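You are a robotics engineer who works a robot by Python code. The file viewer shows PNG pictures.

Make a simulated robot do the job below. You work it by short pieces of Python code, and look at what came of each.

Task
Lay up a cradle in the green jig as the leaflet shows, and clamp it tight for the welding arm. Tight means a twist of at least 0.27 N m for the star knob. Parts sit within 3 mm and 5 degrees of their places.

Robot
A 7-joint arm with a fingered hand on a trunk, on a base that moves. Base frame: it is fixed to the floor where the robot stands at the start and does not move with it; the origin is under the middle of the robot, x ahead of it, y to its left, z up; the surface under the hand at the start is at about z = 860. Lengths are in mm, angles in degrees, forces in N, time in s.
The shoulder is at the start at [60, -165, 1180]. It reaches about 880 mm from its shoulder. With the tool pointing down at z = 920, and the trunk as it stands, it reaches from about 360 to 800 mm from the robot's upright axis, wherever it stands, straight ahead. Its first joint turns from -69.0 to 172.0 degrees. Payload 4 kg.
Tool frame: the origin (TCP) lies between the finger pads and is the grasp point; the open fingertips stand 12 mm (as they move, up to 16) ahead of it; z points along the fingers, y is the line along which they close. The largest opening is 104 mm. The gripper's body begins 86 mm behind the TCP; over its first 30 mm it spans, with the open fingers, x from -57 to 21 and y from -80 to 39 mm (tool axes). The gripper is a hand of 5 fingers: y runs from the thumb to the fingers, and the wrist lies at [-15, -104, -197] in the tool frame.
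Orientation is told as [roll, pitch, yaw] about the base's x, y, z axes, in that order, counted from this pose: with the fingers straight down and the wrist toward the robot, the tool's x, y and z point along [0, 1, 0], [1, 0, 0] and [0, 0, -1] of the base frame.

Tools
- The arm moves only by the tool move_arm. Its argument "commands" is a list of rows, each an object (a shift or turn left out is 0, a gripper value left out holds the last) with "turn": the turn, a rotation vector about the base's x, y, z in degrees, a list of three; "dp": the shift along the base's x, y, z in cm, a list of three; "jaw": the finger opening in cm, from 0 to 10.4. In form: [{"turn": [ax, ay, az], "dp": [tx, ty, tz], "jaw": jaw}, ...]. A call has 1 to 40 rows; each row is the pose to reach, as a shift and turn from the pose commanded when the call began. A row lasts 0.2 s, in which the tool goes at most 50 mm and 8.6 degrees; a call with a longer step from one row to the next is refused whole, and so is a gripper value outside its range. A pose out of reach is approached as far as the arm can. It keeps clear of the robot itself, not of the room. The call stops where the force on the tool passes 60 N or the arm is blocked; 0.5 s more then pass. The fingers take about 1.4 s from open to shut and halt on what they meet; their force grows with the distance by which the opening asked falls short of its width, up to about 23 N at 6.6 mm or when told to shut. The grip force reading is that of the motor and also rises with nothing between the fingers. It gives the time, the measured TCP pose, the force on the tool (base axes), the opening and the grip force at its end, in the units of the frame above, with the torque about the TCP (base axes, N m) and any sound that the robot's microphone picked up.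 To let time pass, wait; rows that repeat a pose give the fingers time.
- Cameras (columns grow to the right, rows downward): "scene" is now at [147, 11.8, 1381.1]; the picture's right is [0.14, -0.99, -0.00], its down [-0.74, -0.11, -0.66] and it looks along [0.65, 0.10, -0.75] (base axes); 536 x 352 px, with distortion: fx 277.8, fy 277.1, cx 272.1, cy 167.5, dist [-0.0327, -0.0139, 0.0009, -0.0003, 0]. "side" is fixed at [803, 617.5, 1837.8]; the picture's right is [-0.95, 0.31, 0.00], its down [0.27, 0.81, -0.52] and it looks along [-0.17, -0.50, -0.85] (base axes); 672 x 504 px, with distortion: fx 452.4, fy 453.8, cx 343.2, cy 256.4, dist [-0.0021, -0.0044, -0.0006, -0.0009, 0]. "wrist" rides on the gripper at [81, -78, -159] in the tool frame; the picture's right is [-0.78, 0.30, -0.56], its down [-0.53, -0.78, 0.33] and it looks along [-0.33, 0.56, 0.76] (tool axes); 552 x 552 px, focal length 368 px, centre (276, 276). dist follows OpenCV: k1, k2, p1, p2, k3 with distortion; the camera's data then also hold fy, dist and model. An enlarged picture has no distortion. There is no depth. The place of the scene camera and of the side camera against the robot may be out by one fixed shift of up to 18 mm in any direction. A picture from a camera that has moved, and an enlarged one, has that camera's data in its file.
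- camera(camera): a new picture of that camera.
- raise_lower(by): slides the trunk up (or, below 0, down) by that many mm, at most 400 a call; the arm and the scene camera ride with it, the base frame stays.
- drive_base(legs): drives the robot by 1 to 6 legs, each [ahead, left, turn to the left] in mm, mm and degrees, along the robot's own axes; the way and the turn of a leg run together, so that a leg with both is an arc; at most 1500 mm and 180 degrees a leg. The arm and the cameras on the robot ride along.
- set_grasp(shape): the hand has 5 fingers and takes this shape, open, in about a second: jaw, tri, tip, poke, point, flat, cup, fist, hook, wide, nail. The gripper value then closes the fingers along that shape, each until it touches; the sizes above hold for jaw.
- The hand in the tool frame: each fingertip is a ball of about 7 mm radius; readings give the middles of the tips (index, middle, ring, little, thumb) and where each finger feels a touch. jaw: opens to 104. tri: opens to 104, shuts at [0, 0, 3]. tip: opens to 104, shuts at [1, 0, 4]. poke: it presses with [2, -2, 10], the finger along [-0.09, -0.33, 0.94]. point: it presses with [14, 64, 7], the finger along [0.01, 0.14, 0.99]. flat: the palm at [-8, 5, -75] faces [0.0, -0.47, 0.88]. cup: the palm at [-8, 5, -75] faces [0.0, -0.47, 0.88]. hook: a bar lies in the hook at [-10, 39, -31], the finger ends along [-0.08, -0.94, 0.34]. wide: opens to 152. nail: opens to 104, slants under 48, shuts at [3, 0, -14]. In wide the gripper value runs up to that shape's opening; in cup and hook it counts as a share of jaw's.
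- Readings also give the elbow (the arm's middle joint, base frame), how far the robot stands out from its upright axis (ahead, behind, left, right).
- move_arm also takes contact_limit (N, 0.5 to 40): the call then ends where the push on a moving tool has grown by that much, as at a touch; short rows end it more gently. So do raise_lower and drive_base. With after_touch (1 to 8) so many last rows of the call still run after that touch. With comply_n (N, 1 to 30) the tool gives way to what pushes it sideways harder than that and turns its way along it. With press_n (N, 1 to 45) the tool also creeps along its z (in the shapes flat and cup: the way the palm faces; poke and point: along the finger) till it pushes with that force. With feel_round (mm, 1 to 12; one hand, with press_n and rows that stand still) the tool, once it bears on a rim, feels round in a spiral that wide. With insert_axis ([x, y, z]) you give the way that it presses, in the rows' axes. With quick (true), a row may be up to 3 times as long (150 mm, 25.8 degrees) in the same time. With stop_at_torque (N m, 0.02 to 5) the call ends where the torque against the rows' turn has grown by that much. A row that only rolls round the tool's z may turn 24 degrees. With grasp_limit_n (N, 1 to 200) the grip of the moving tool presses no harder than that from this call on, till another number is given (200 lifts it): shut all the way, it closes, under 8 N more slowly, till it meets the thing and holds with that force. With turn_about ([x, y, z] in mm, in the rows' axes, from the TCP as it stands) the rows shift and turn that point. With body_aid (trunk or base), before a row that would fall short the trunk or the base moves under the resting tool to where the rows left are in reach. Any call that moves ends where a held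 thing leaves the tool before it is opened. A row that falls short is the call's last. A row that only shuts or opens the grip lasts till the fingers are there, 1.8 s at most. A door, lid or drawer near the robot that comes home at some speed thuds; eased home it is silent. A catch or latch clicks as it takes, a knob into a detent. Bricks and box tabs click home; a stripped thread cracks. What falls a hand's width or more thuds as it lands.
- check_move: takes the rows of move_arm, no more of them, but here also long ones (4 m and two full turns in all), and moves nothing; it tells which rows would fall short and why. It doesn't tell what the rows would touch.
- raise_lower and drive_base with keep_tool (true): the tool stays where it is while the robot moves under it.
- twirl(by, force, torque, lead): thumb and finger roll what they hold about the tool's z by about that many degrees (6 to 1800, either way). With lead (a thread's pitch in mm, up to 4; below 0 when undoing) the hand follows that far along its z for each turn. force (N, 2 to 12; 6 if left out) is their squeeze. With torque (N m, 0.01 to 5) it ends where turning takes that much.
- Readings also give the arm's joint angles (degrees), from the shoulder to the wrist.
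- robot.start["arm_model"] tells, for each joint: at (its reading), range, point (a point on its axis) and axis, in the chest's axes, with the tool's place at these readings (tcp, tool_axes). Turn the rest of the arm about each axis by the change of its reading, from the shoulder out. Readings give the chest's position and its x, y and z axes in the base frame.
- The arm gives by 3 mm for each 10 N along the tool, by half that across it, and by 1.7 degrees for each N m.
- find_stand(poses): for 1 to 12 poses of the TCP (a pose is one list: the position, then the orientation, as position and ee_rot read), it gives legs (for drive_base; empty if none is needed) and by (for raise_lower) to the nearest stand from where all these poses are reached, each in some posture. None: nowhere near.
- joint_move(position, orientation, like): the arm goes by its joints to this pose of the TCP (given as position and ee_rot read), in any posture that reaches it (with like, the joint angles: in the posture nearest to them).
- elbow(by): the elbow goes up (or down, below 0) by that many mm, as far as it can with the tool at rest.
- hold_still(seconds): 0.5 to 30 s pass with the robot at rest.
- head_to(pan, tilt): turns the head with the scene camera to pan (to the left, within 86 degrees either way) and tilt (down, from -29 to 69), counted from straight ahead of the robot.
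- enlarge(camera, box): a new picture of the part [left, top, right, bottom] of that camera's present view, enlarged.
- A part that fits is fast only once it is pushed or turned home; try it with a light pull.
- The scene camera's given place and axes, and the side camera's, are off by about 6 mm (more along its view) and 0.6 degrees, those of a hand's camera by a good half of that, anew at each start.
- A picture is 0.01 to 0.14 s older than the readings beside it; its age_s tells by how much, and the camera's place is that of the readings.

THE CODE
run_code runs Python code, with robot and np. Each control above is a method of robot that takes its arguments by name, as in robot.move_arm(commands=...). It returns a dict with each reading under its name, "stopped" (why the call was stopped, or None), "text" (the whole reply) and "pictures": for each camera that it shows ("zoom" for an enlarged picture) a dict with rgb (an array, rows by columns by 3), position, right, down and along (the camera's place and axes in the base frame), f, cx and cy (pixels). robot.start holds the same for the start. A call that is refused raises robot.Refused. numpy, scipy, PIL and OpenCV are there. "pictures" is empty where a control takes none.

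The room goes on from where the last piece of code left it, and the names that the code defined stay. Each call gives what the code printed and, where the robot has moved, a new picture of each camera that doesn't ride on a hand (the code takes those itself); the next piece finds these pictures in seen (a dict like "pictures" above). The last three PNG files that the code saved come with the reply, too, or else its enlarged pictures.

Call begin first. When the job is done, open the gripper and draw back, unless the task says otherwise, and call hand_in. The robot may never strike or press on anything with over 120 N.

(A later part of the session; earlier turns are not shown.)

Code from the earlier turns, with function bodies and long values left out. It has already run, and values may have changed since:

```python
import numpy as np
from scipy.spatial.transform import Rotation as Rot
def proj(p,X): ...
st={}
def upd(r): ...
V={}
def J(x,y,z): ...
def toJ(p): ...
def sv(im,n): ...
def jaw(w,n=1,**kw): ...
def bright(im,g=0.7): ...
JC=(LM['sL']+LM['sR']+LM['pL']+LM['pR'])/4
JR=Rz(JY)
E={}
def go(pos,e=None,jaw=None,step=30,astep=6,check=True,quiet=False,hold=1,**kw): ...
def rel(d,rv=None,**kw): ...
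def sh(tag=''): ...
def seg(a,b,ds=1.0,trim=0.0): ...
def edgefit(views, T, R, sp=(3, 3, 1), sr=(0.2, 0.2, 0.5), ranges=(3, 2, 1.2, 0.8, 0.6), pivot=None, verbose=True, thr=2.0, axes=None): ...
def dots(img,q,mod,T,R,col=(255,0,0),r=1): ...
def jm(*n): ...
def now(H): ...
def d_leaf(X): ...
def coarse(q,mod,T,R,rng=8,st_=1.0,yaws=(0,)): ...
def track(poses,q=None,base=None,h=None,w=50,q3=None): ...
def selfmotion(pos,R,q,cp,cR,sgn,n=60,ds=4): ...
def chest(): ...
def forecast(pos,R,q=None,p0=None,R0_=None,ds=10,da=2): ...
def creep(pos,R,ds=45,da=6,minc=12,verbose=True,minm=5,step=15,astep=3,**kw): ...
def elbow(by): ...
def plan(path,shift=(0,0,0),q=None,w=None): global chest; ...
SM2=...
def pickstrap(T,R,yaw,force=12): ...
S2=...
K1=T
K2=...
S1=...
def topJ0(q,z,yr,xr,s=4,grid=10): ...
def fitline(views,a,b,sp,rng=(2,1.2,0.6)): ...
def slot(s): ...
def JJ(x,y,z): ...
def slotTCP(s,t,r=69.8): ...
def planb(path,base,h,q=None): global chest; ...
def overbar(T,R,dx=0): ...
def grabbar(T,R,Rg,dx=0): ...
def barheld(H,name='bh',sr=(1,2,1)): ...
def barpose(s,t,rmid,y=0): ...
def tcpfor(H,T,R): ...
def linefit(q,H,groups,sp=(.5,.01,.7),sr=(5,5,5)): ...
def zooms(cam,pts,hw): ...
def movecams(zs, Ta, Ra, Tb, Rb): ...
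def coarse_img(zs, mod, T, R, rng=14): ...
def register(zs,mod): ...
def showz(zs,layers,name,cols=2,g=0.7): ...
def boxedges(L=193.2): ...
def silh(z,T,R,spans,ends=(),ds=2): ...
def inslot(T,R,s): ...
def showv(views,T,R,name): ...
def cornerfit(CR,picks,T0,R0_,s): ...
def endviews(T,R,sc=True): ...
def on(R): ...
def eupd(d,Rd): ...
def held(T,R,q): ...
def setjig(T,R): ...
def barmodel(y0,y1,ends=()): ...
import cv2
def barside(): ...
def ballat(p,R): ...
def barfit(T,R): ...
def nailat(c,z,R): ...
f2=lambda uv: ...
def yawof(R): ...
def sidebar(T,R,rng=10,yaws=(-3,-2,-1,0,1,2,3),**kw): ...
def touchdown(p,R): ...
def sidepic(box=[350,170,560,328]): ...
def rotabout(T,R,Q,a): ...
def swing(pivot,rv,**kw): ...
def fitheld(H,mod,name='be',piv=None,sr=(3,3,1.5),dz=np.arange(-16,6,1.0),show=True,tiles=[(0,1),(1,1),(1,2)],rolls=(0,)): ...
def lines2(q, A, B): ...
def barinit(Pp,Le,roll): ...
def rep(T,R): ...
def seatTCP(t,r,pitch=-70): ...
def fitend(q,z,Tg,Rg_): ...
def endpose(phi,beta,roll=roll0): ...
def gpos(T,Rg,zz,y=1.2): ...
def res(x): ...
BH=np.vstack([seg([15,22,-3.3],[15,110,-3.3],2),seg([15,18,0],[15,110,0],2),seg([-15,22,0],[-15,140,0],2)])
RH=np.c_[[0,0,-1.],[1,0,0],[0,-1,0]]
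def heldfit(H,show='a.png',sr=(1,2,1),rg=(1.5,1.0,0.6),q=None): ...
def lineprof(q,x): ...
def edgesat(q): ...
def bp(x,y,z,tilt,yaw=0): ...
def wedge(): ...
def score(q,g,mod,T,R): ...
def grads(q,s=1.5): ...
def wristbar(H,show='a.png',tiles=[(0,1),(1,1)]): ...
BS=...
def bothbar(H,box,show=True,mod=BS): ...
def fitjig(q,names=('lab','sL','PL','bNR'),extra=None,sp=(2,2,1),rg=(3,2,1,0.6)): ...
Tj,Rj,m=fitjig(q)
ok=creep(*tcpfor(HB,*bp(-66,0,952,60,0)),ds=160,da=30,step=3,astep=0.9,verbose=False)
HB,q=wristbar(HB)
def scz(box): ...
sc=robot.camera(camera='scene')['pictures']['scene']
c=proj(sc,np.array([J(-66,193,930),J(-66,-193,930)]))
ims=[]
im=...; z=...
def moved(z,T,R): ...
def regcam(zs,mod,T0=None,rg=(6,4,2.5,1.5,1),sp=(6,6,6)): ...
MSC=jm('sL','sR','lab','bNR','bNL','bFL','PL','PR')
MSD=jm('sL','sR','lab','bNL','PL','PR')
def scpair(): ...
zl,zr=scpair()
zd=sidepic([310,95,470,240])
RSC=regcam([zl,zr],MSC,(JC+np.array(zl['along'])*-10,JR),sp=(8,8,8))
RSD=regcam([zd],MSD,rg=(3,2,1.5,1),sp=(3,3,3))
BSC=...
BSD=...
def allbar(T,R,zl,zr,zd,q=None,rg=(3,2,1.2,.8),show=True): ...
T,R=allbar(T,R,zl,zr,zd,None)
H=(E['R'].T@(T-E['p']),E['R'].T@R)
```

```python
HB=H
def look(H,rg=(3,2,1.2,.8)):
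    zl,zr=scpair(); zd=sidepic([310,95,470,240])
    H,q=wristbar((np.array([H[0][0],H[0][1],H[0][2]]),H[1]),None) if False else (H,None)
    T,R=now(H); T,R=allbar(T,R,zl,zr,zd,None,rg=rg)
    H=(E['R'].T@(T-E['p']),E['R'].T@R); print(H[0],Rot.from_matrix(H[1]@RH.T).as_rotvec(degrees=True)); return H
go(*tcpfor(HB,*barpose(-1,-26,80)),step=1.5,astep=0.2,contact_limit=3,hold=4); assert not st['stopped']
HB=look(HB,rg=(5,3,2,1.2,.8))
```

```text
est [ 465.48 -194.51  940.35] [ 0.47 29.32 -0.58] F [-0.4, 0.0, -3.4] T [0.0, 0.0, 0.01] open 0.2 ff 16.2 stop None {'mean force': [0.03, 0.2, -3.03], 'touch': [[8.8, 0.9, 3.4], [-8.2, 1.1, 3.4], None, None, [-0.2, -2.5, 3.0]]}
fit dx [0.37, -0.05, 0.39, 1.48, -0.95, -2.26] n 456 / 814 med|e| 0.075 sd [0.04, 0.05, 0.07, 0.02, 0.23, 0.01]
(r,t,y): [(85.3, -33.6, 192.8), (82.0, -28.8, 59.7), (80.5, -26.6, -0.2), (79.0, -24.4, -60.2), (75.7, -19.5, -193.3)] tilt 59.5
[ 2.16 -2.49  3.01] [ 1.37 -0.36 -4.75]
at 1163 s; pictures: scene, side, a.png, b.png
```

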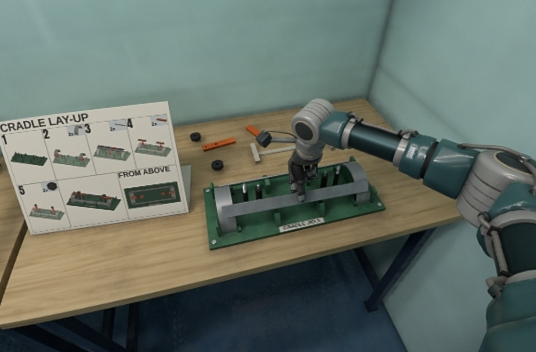

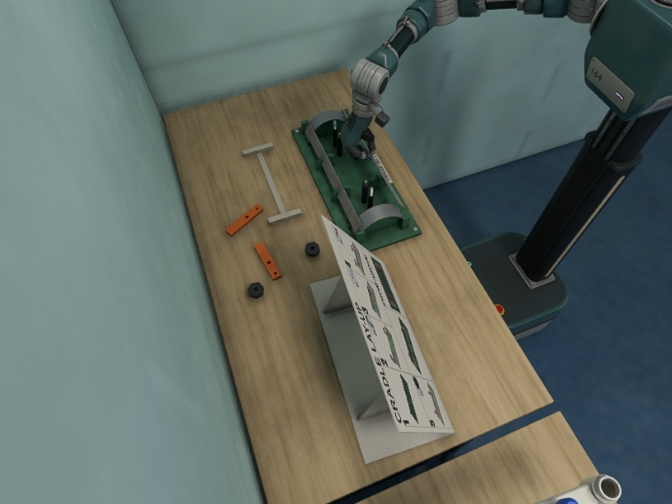

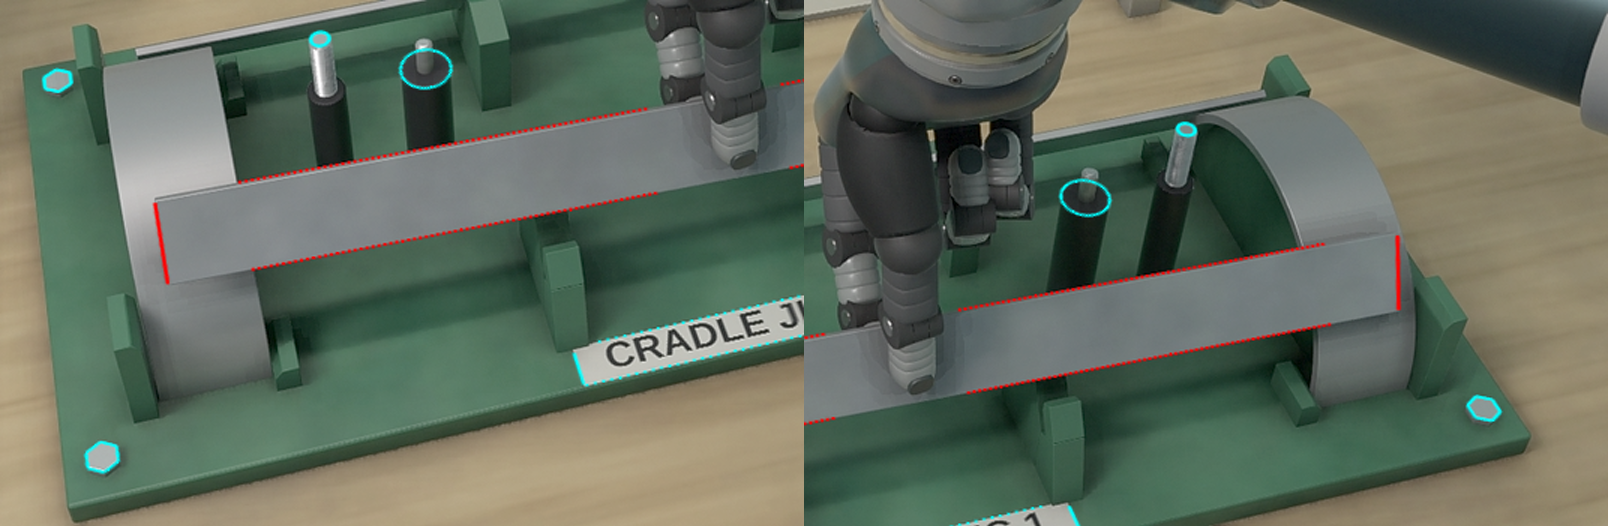

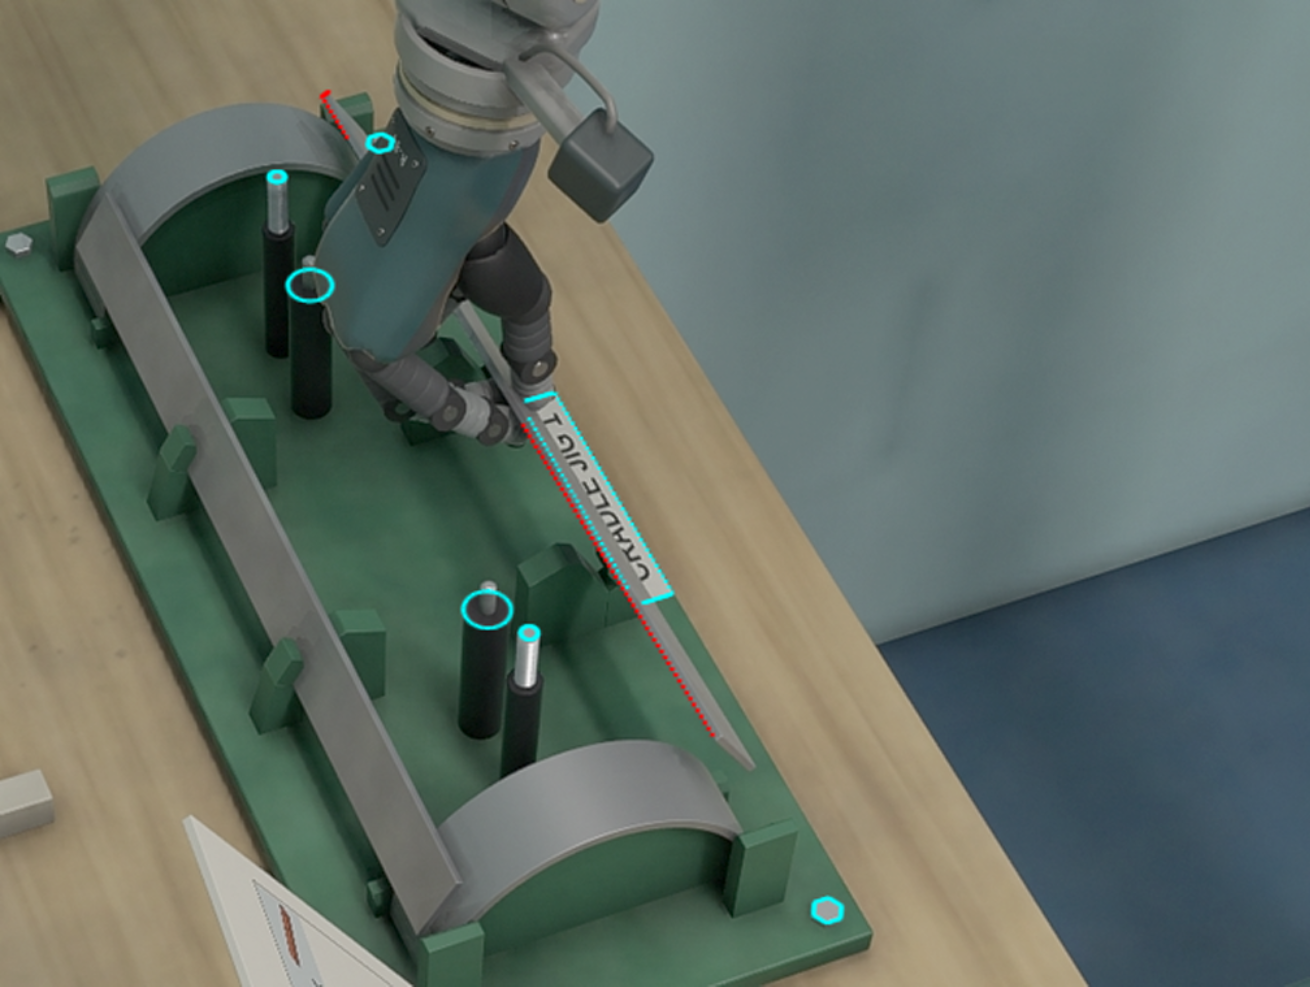

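```python
Hm=(HB[0],Rot.from_rotvec([1.6,-0.9,-4.0],degrees=True).as_matrix()@RH)
go(*tcpfor(Hm,*barpose(-1,-21,71.0)),step=1,astep=0.15,contact_limit=3,hold=5); assert not st['stopped']
HB=look(Hm,rg=(5,3,2,1.2,.8))
```

```text
est [ 470.79 -193.17  930.76] [-1.41 29.86 -1.31] F [-0.4, 0.9, -2.2] T [-0.01, -0.02, 0.01] open 0.2 ff 16.2 stop None {'mean force': [-0.02, -0.08, -2.92], 'touch': [[11.4, -0.5, 4.2], [-11.0, 0.9, 2.2], None, None, [-0.4, -2.6, 4.6]]}
fit dx [-0.86, 0.24, 0.4, 0.9, -0.68, 0.86] n 457 / 814 med|e| 0.044 sd [0.04, 0.05, 0.06, 0.02, 0.21, 0.01]
(r,t,y): [(74.3, -17.8, 194.1), (72.2, -19.5, 61.0), (71.3, -20.3, 1.0), (70.4, -21.1, -59.0), (68.3, -22.8, -192.2)] tilt 59.2
[ 2.36 -2.93  3.86] [ 0.89 -1.72 -4.92]
at 1166 s; pictures: scene, side, a.png, b.png
```

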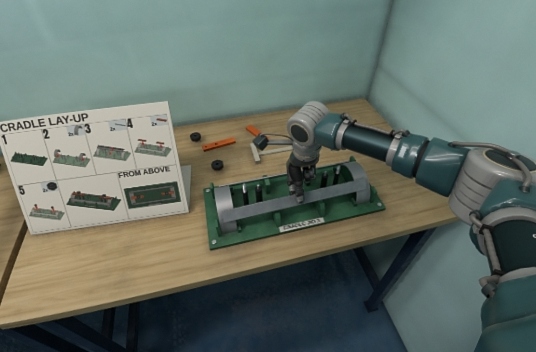

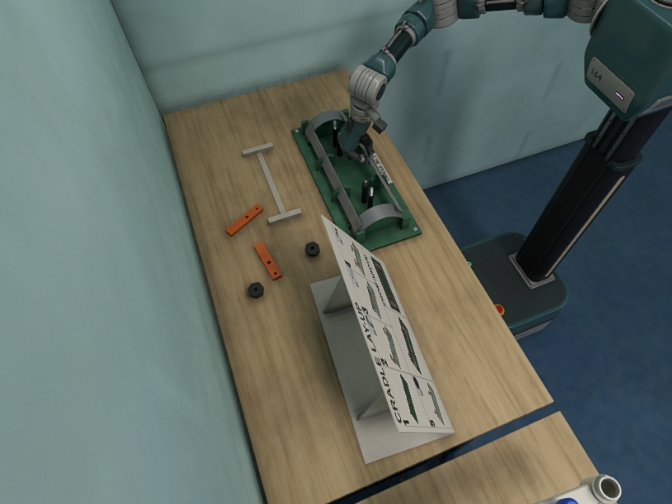

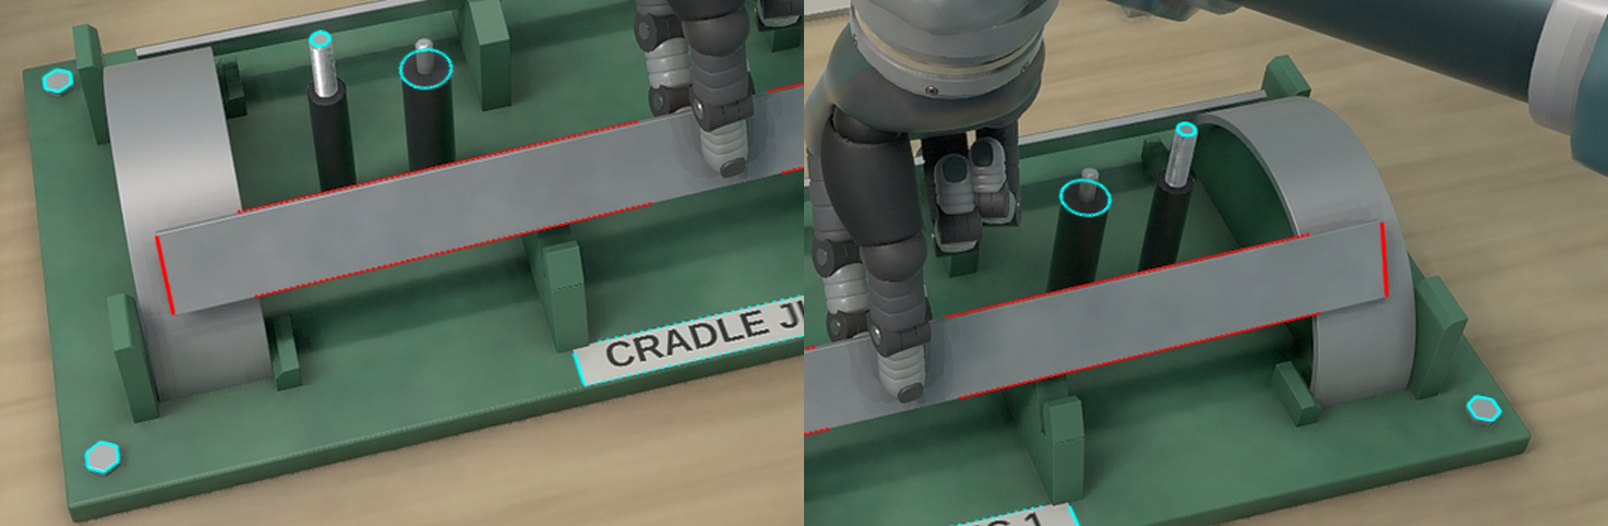

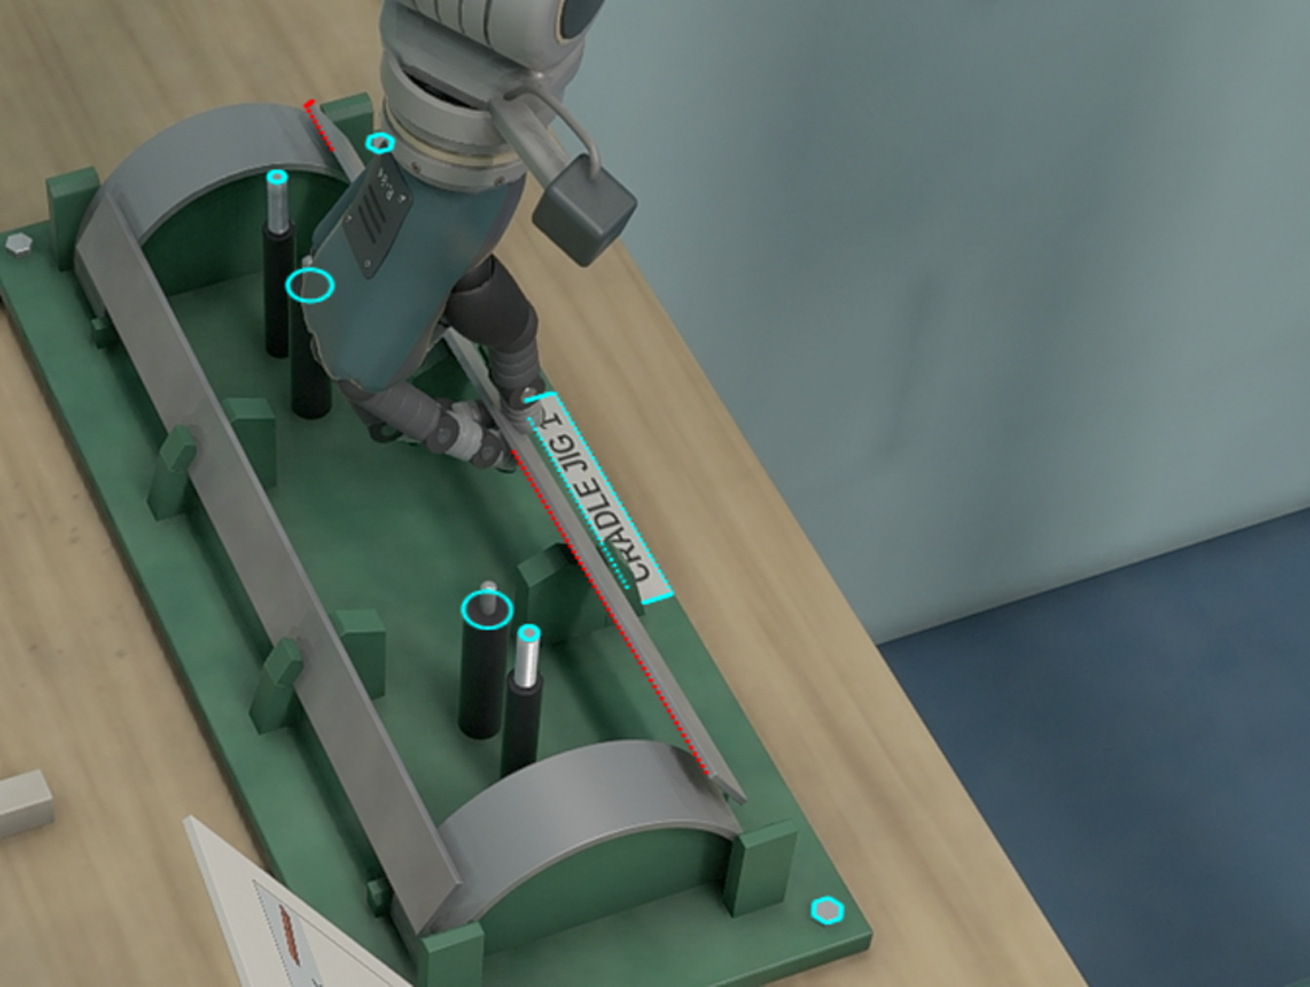

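```python
Hm=(HB[0],Rot.from_rotvec([1.0,-1.3,-4.5],degrees=True).as_matrix()@RH)
go(*tcpfor(Hm,*barpose(-1,-17.5,69.0,-0.3)),step=0.8,astep=0.15,contact_limit=4,hold=4); assert not st['stopped']
HB=look(Hm)
r_=toJ(now(HB)[0])
go(*tcpfor(Hm,*barpose(-1,-8,69.0,-0.3)),step=1,astep=0.15,contact_limit=3,hold=4)
HB=look(Hm)
```

```text
est [ 471.34 -194.36  927.1 ] [-1.54 30.5  -1.99] F [-0.1, 0.1, -2.0] T [0.01, -0.02, -0.02] open 0.2 ff 15.9 stop None {'mean force': [-0.06, -0.03, -3.0], 'touch': [[7.3, 0.3, 4.5], [-8.6, 1.0, 3.4], None, None, [-0.4, -3.3, 2.9]]}
fit dx [0.56, -1.32, -0.18, 0.19, -0.84, 1.19] n 457 / 814 med|e| 0.045 sd [0.04, 0.05, 0.06, 0.02, 0.21, 0.02]
(r,t,y): [(69.1, -13.9, 191.6), (68.9, -16.8, 58.4), (68.8, -18.1, -1.5), (68.7, -19.3, -61.5), (68.5, -22.2, -194.7)] tilt 59.3
[ 1.07 -2.64  3.27] [ 0.12 -2.46 -4.71]
 est [ 466.34 -194.84  919.07] [-1.52 30.5  -1.99] F [-0.1, -0.5, -2.4] T [-0.03, 0.02, -0.01] open 0.2 ff 16.5 stop None {'mean force': [-0.65, 0.53, -2.47], 'touch': [[7.8, -0.5, 3.8], [-8.1, 0.8, 3.8], None, None, [0.5, -3.1, 3.6]]}
fit dx [-0.0, -0.89, 0.03, 0.15, -0.51, 0.71] n 457 / 814 med|e| 0.042 sd [0.04, 0.05, 0.07, 0.02, 0.21, 0.02]
(r,t,y): [(69.3, -5.6, 191.9), (69.2, -7.3, 58.7), (69.1, -8.0, -1.3), (69.0, -8.8, -61.3), (68.9, -10.4, -194.5)] tilt 59.0
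[ 1.47 -2.89  3.84] [ 0.46 -1.99 -4.66]
at 1172 s; pictures: scene, side, a.png, b.png
```

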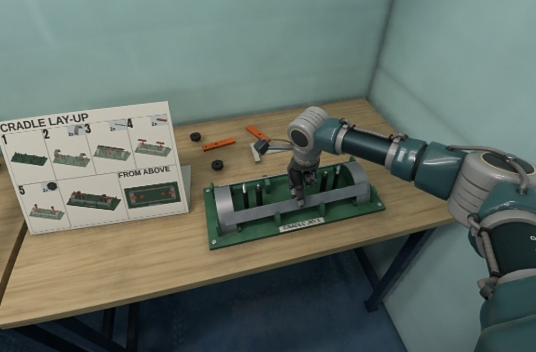

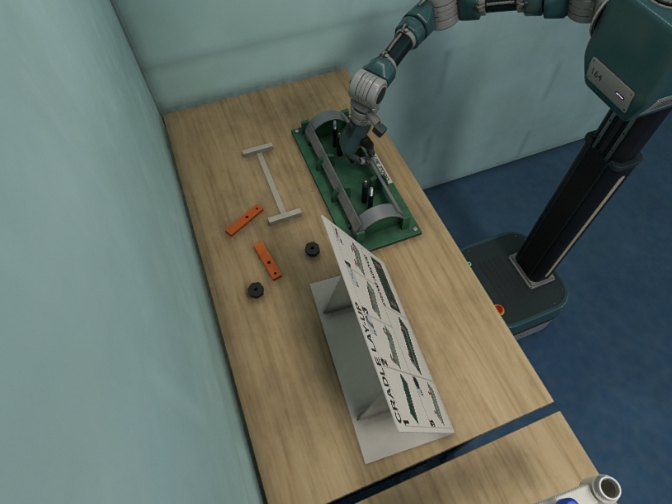

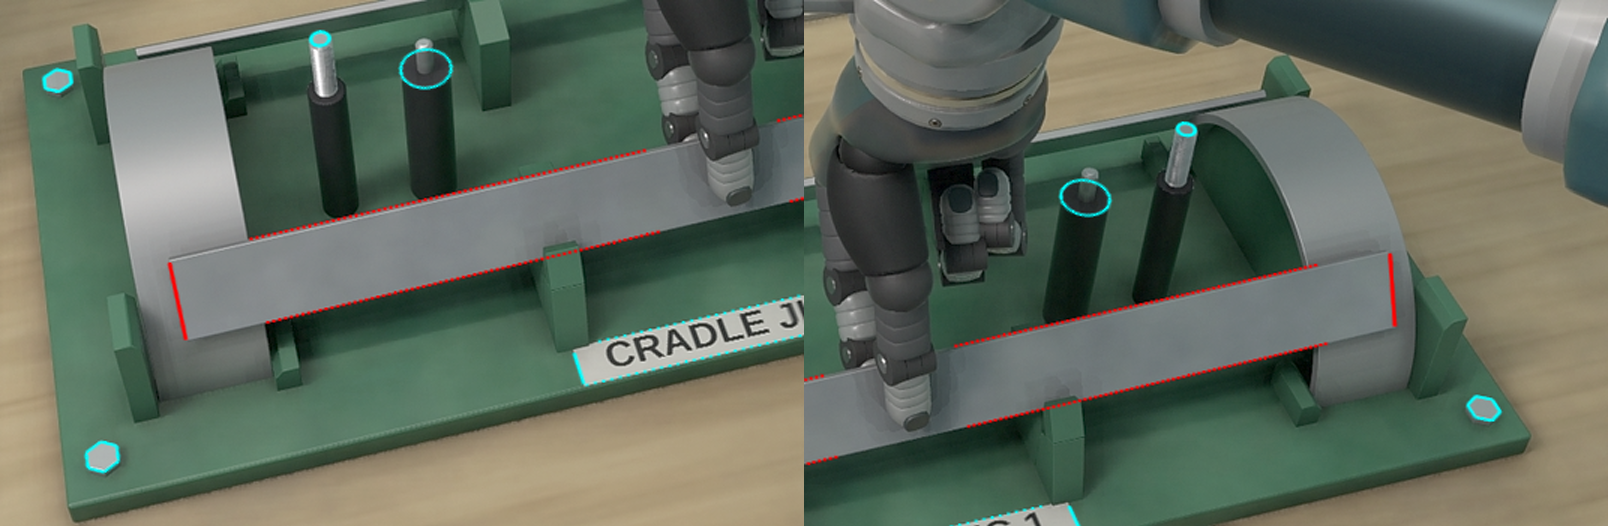

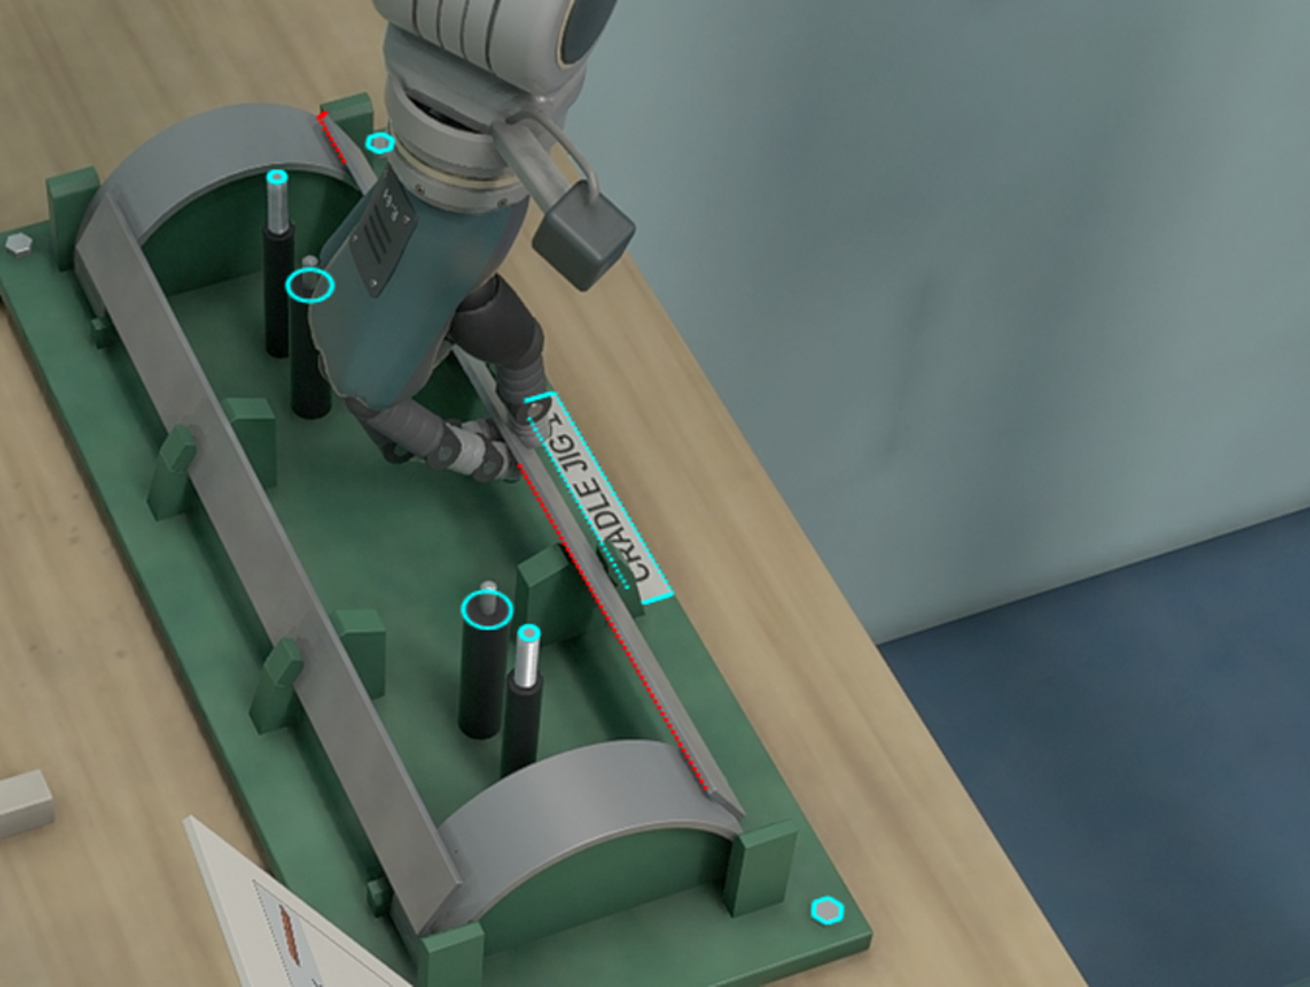

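```python
Hm=(HB[0],Hm[1])
go(*tcpfor(Hm,*barpose(-1,-2,69.2,0.1)),step=1,astep=0.15,contact_limit=3.5,hold=2)
go(*tcpfor(Hm,*barpose(-1,2.5,69.2,0.1)),step=0.7,astep=0.15,contact_limit=4.5,hold=3)
HB=look(Hm)
```

```text
est [ 462.77 -193.65  914.21] [-1.52 30.49 -1.97] F [1.1, 0.2, -2.8] T [-0.03, -0.01, 0.02] open 0.2 ff 15.5 stop None {'mean force': [0.02, 0.1, -3.75], 'touch': [[8.6, 1.2, 4.4], [-10.9, 2.8, 3.3], None, None, [1.1, -2.2, 3.3]]}
 est [ 460.81 -193.66  910.39] [-1.3  30.43 -1.65] F [1.4, 0.7, 1.2] T [-0.03, 0.01, 0.01] open 0.2 ff 15.8 stop None {'mean force': [0.74, 0.35, 0.18], 'touch': [[8.8, 1.7, 4.0], [-8.5, 2.3, 3.3], None, None, [1.1, -2.6, 3.7]]}
fit dx [0.85, 0.83, 0.04, -0.14, -0.57, -0.0] n 452 / 814 med|e| 0.056 sd [0.04, 0.05, 0.07, 0.03, 0.21, 0.02]
(r,t,y): [(69.5, 1.3, 194.2), (69.3, 1.3, 61.0), (69.3, 1.4, 1.0), (69.2, 1.4, -59.0), (69.1, 1.5, -192.2)] tilt 59.1
[ 2.32 -2.98  3.02] [ 0.43 -1.28 -4.36]
at 1176 s; pictures: scene, side, a.png, b.png
```

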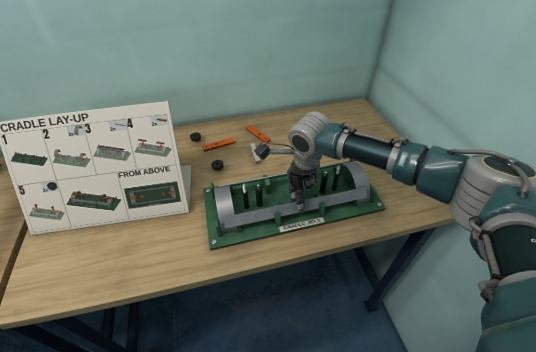

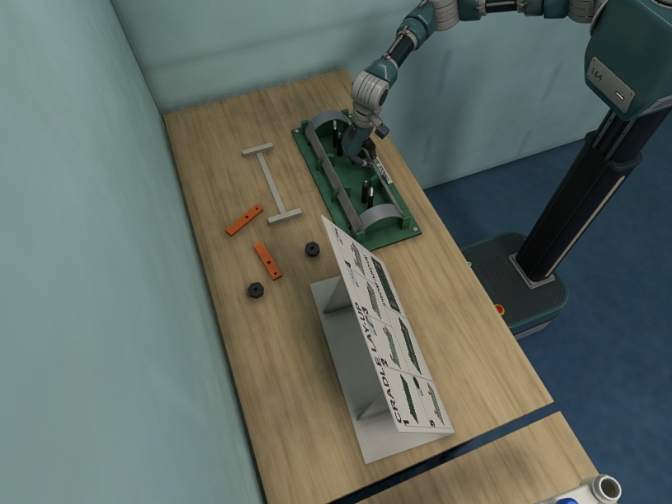

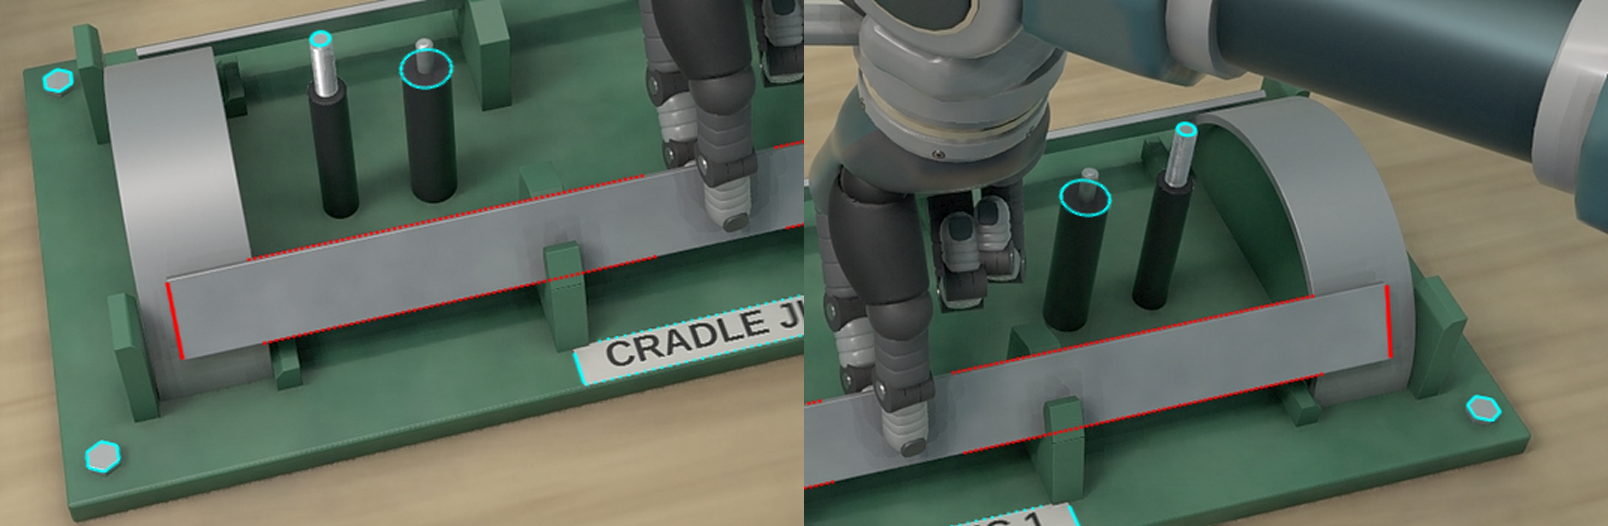

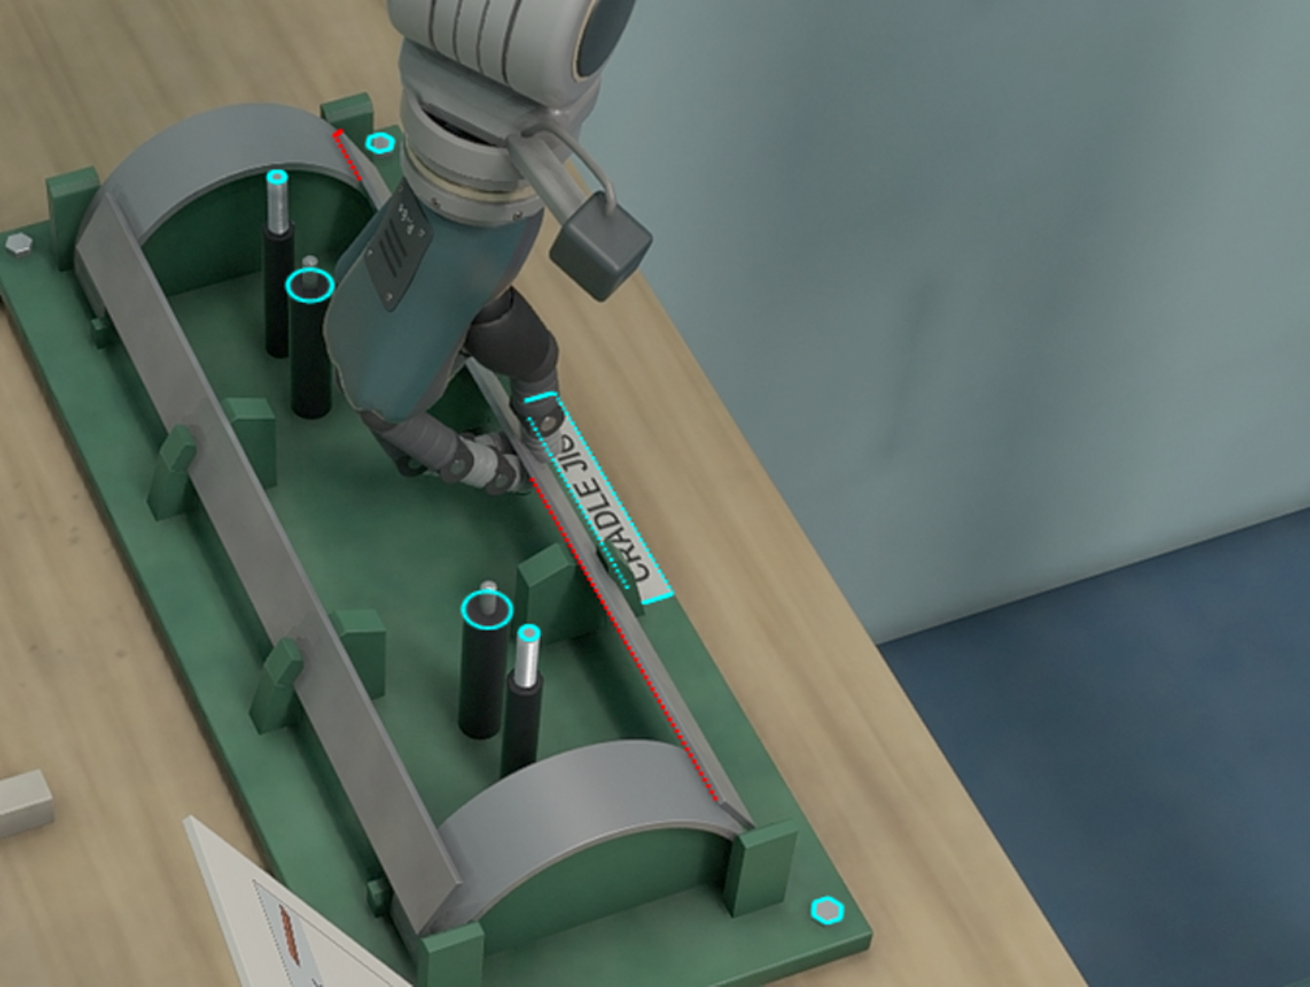

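```python
rel(JR@[0,-0.8,0],hold=3)
jaw(18,3); sh(); print(st['fingertips'])
rel(E['R']@[0,-1,-30],step=3,contact_limit=2); assert not st['stopped']
rel([0,0,50],step=10,contact_limit=3,hold=2); assert not st['stopped']
zl,zr=scpair(); zd=sidepic([310,95,470,240])
BSC_=BSC.copy(); Tn,Rn=allbar(*barpose(-1,1.3,69.3),zl,zr,zd,None,rg=(2,1.2,.8))
```

```text
est [ 460.86 -194.59  910.59] [-1.2  30.44 -1.47] F [1.6, 1.8, 0.9] T [0.07, -0.01, 0.02] open 0.2 ff 15.5 stop None {'mean force': [1.71, 1.56, 1.22], 'touch': [[7.8, 0.2, 4.1], [-8.1, 1.4, 3.0], None, None, [0.6, -1.9, 3.6]]}
 est [ 460.86 -194.59  910.59] [-1.2  30.44 -1.47] F [0.1, -0.3, -0.1] T [0.0, -0.01, -0.02] open 17.8 ff 0.0 stop None {'mean force': [0.12, 0.38, 0.0]}
[[9.2, 16.0, 4.3], [-9.2, 15.9, 4.1], [-25.0, -6.8, -55.6], [-36.0, -8.0, -62.0], [0.2, -18.0, 3.0]]
 est [ 475.13 -194.36  936.98] [-1.14 30.44 -1.42] F [-0.3, 0.3, -0.4] T [-0.01, -0.01, 0.02] open 17.8 ff 0.1 stop None 
 est [ 475.22 -194.33  987.07] [-1.13 30.46 -1.38] F [-0.2, 0.2, -0.3] T [0.0, -0.01, 0.03] open 17.8 ff 0.0 stop None {'mean force': [-0.17, 0.01, -0.3]}
fit dx [-0.17, 0.54, -0.04, 0.04, -0.84, -0.03] n 446 / 814 med|e| 0.041 sd [0.04, 0.04, 0.06, 0.02, 0.2, 0.02]
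(r,t,y): [(69.4, 1.4, 193.7), (69.3, 1.4, 60.5), (69.3, 1.4, 0.5), (69.2, 1.5, -59.5), (69.1, 1.5, -192.7)] tilt 59.3
at 1185 s; pictures: scene, side, a.png, b.png
```

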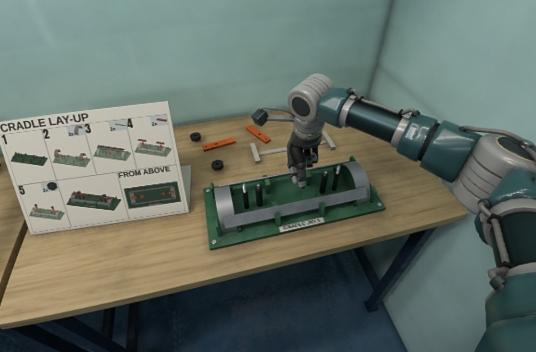

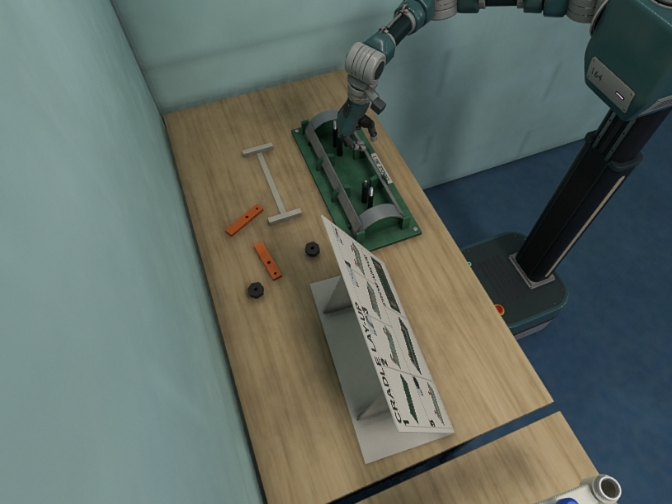

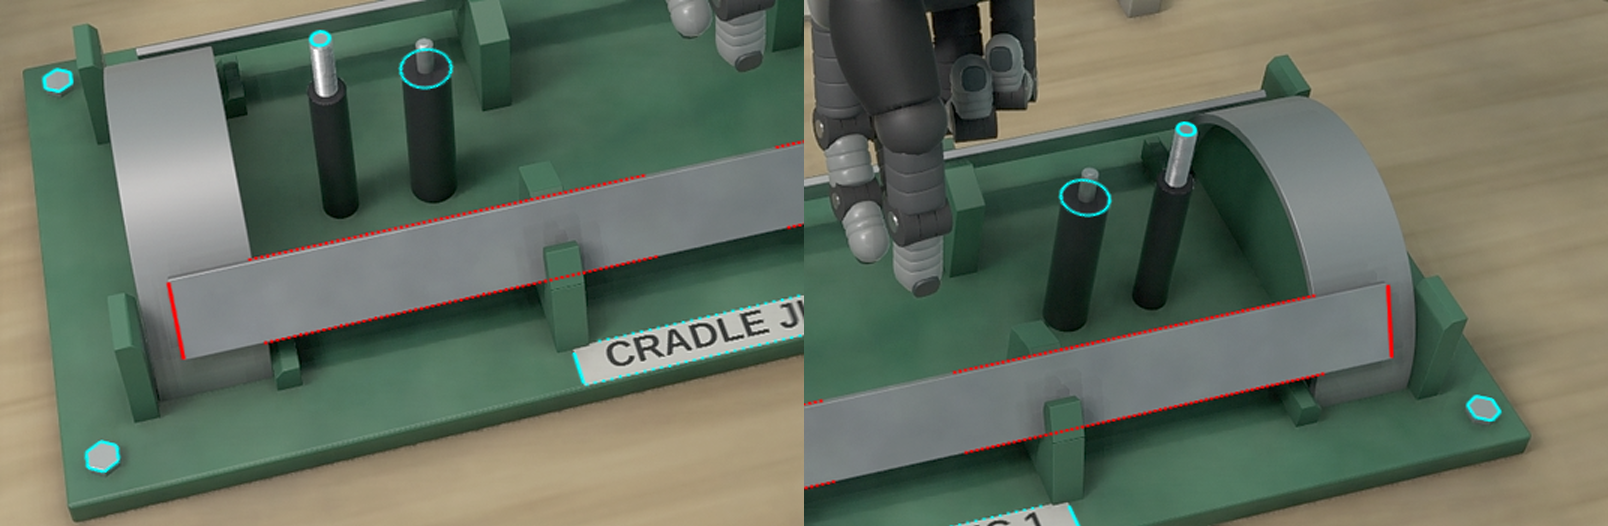

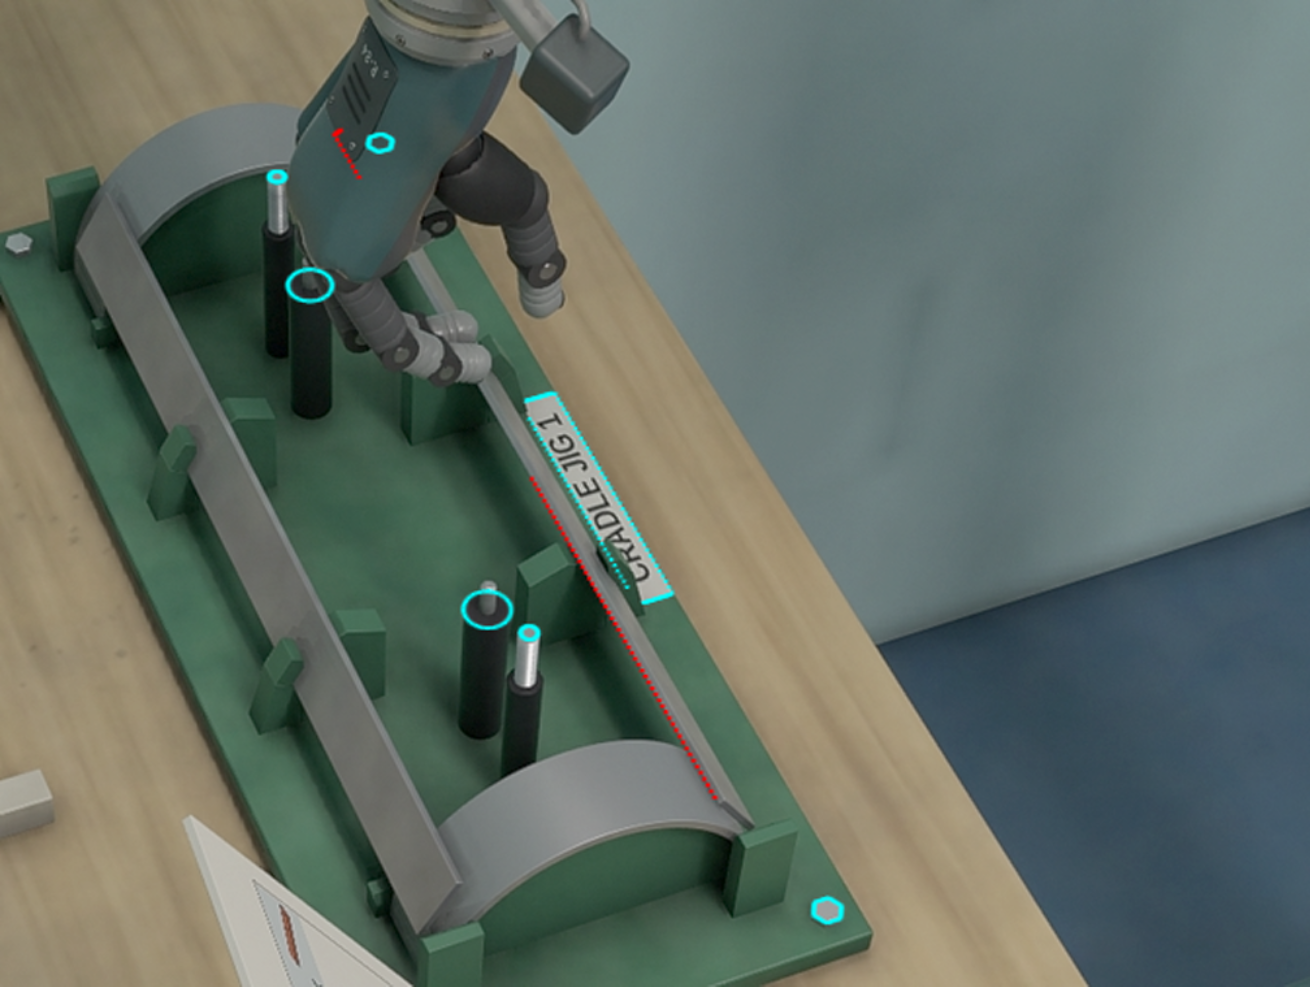

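```python
import inspect
print(S1,S2,K1,K2)
sh()
```

```text
(array([ 825.49, -143.98,  869.02]), array([[-0.86,  0.51, -0.  ],
       [-0.51, -0.86,  0.  ],
       [-0.  ,  0.  ,  1.  ]])) (array([801.21,  10.63, 868.89]), array([[-0.22, -0.98,  0.  ],
       [ 0.98, -0.22, -0.  ],
       [ 0.  ,  0.  ,  1.  ]])) [688.29  10.8  882.49] [849.04  81.56 882.92]
 est [ 475.22 -194.33  987.07] [-1.13 30.46 -1.38] F [-0.2, 0.2, -0.3] T [0.0, -0.01, 0.03] open 17.8 ff 0.0 stop None {'mean force': [-0.17, 0.01, -0.3]}
at 1185 s; pictures: none, as the robot has not moved
```

```python
z=sidepic([300,120,600,345]); sv(bright(z['rgb']),'a.png')
r=robot.camera(camera='scene'); sv(r['pictures']['scene']['rgb'],'b.png')
r=robot.camera(camera='side'); sv(r['pictures']['side']['rgb'],'c.png')
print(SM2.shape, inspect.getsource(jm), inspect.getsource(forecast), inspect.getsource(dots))
print(JC,JR, st['robot x, y, heading'])
```

```text
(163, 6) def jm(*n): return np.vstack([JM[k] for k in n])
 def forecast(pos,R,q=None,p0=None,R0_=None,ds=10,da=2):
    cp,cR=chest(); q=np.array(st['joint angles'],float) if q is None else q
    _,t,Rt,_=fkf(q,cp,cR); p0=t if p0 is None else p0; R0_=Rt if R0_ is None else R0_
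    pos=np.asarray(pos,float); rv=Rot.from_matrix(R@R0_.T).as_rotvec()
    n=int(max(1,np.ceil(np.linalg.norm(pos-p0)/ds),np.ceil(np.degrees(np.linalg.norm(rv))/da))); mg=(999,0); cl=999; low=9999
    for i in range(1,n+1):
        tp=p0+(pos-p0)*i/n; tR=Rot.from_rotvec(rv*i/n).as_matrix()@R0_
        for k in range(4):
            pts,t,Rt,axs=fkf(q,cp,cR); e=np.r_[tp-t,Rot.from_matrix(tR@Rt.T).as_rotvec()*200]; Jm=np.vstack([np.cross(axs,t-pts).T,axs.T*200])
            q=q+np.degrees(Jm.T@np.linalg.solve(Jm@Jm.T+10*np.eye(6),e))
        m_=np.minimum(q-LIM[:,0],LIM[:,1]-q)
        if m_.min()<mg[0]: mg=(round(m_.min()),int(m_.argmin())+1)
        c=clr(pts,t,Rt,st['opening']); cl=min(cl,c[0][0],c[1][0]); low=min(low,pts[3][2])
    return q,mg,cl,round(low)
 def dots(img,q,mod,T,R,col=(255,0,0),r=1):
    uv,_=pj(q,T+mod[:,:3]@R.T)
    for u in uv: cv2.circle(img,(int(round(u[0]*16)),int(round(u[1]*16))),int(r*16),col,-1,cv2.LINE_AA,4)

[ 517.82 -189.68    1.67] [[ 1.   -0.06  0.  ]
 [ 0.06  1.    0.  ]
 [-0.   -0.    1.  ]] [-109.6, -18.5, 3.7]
at 1185 s; pictures: a.png, b.png, c.png
```

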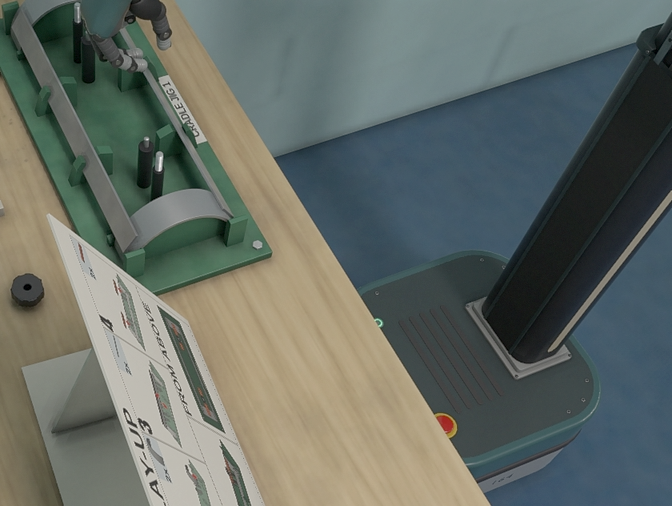

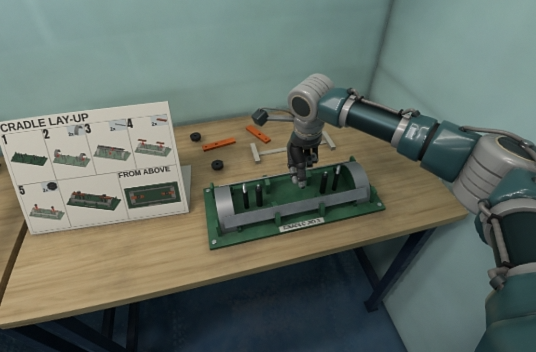

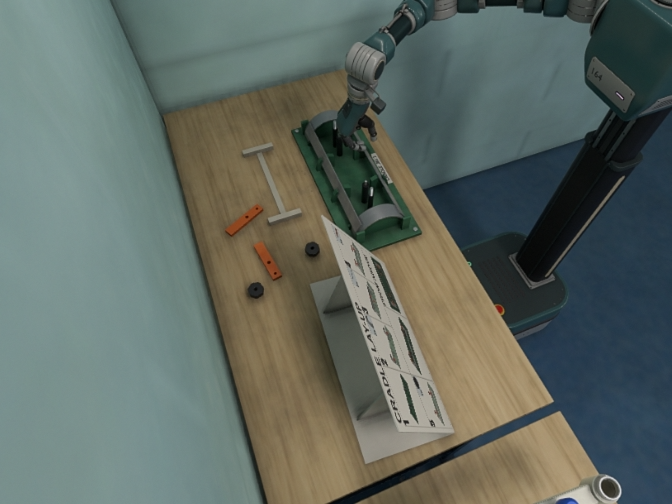

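```python
z=scz([115,105,190,165]); sv(z['rgb'],'a.png')
z=scz([5,165,95,235]); sv(z['rgb'],'b.png')
z=scz([100,160,190,225]); sv(z['rgb'],'c.png')
```

```text
at 1185 s; pictures: a.png, b.png, c.png
```

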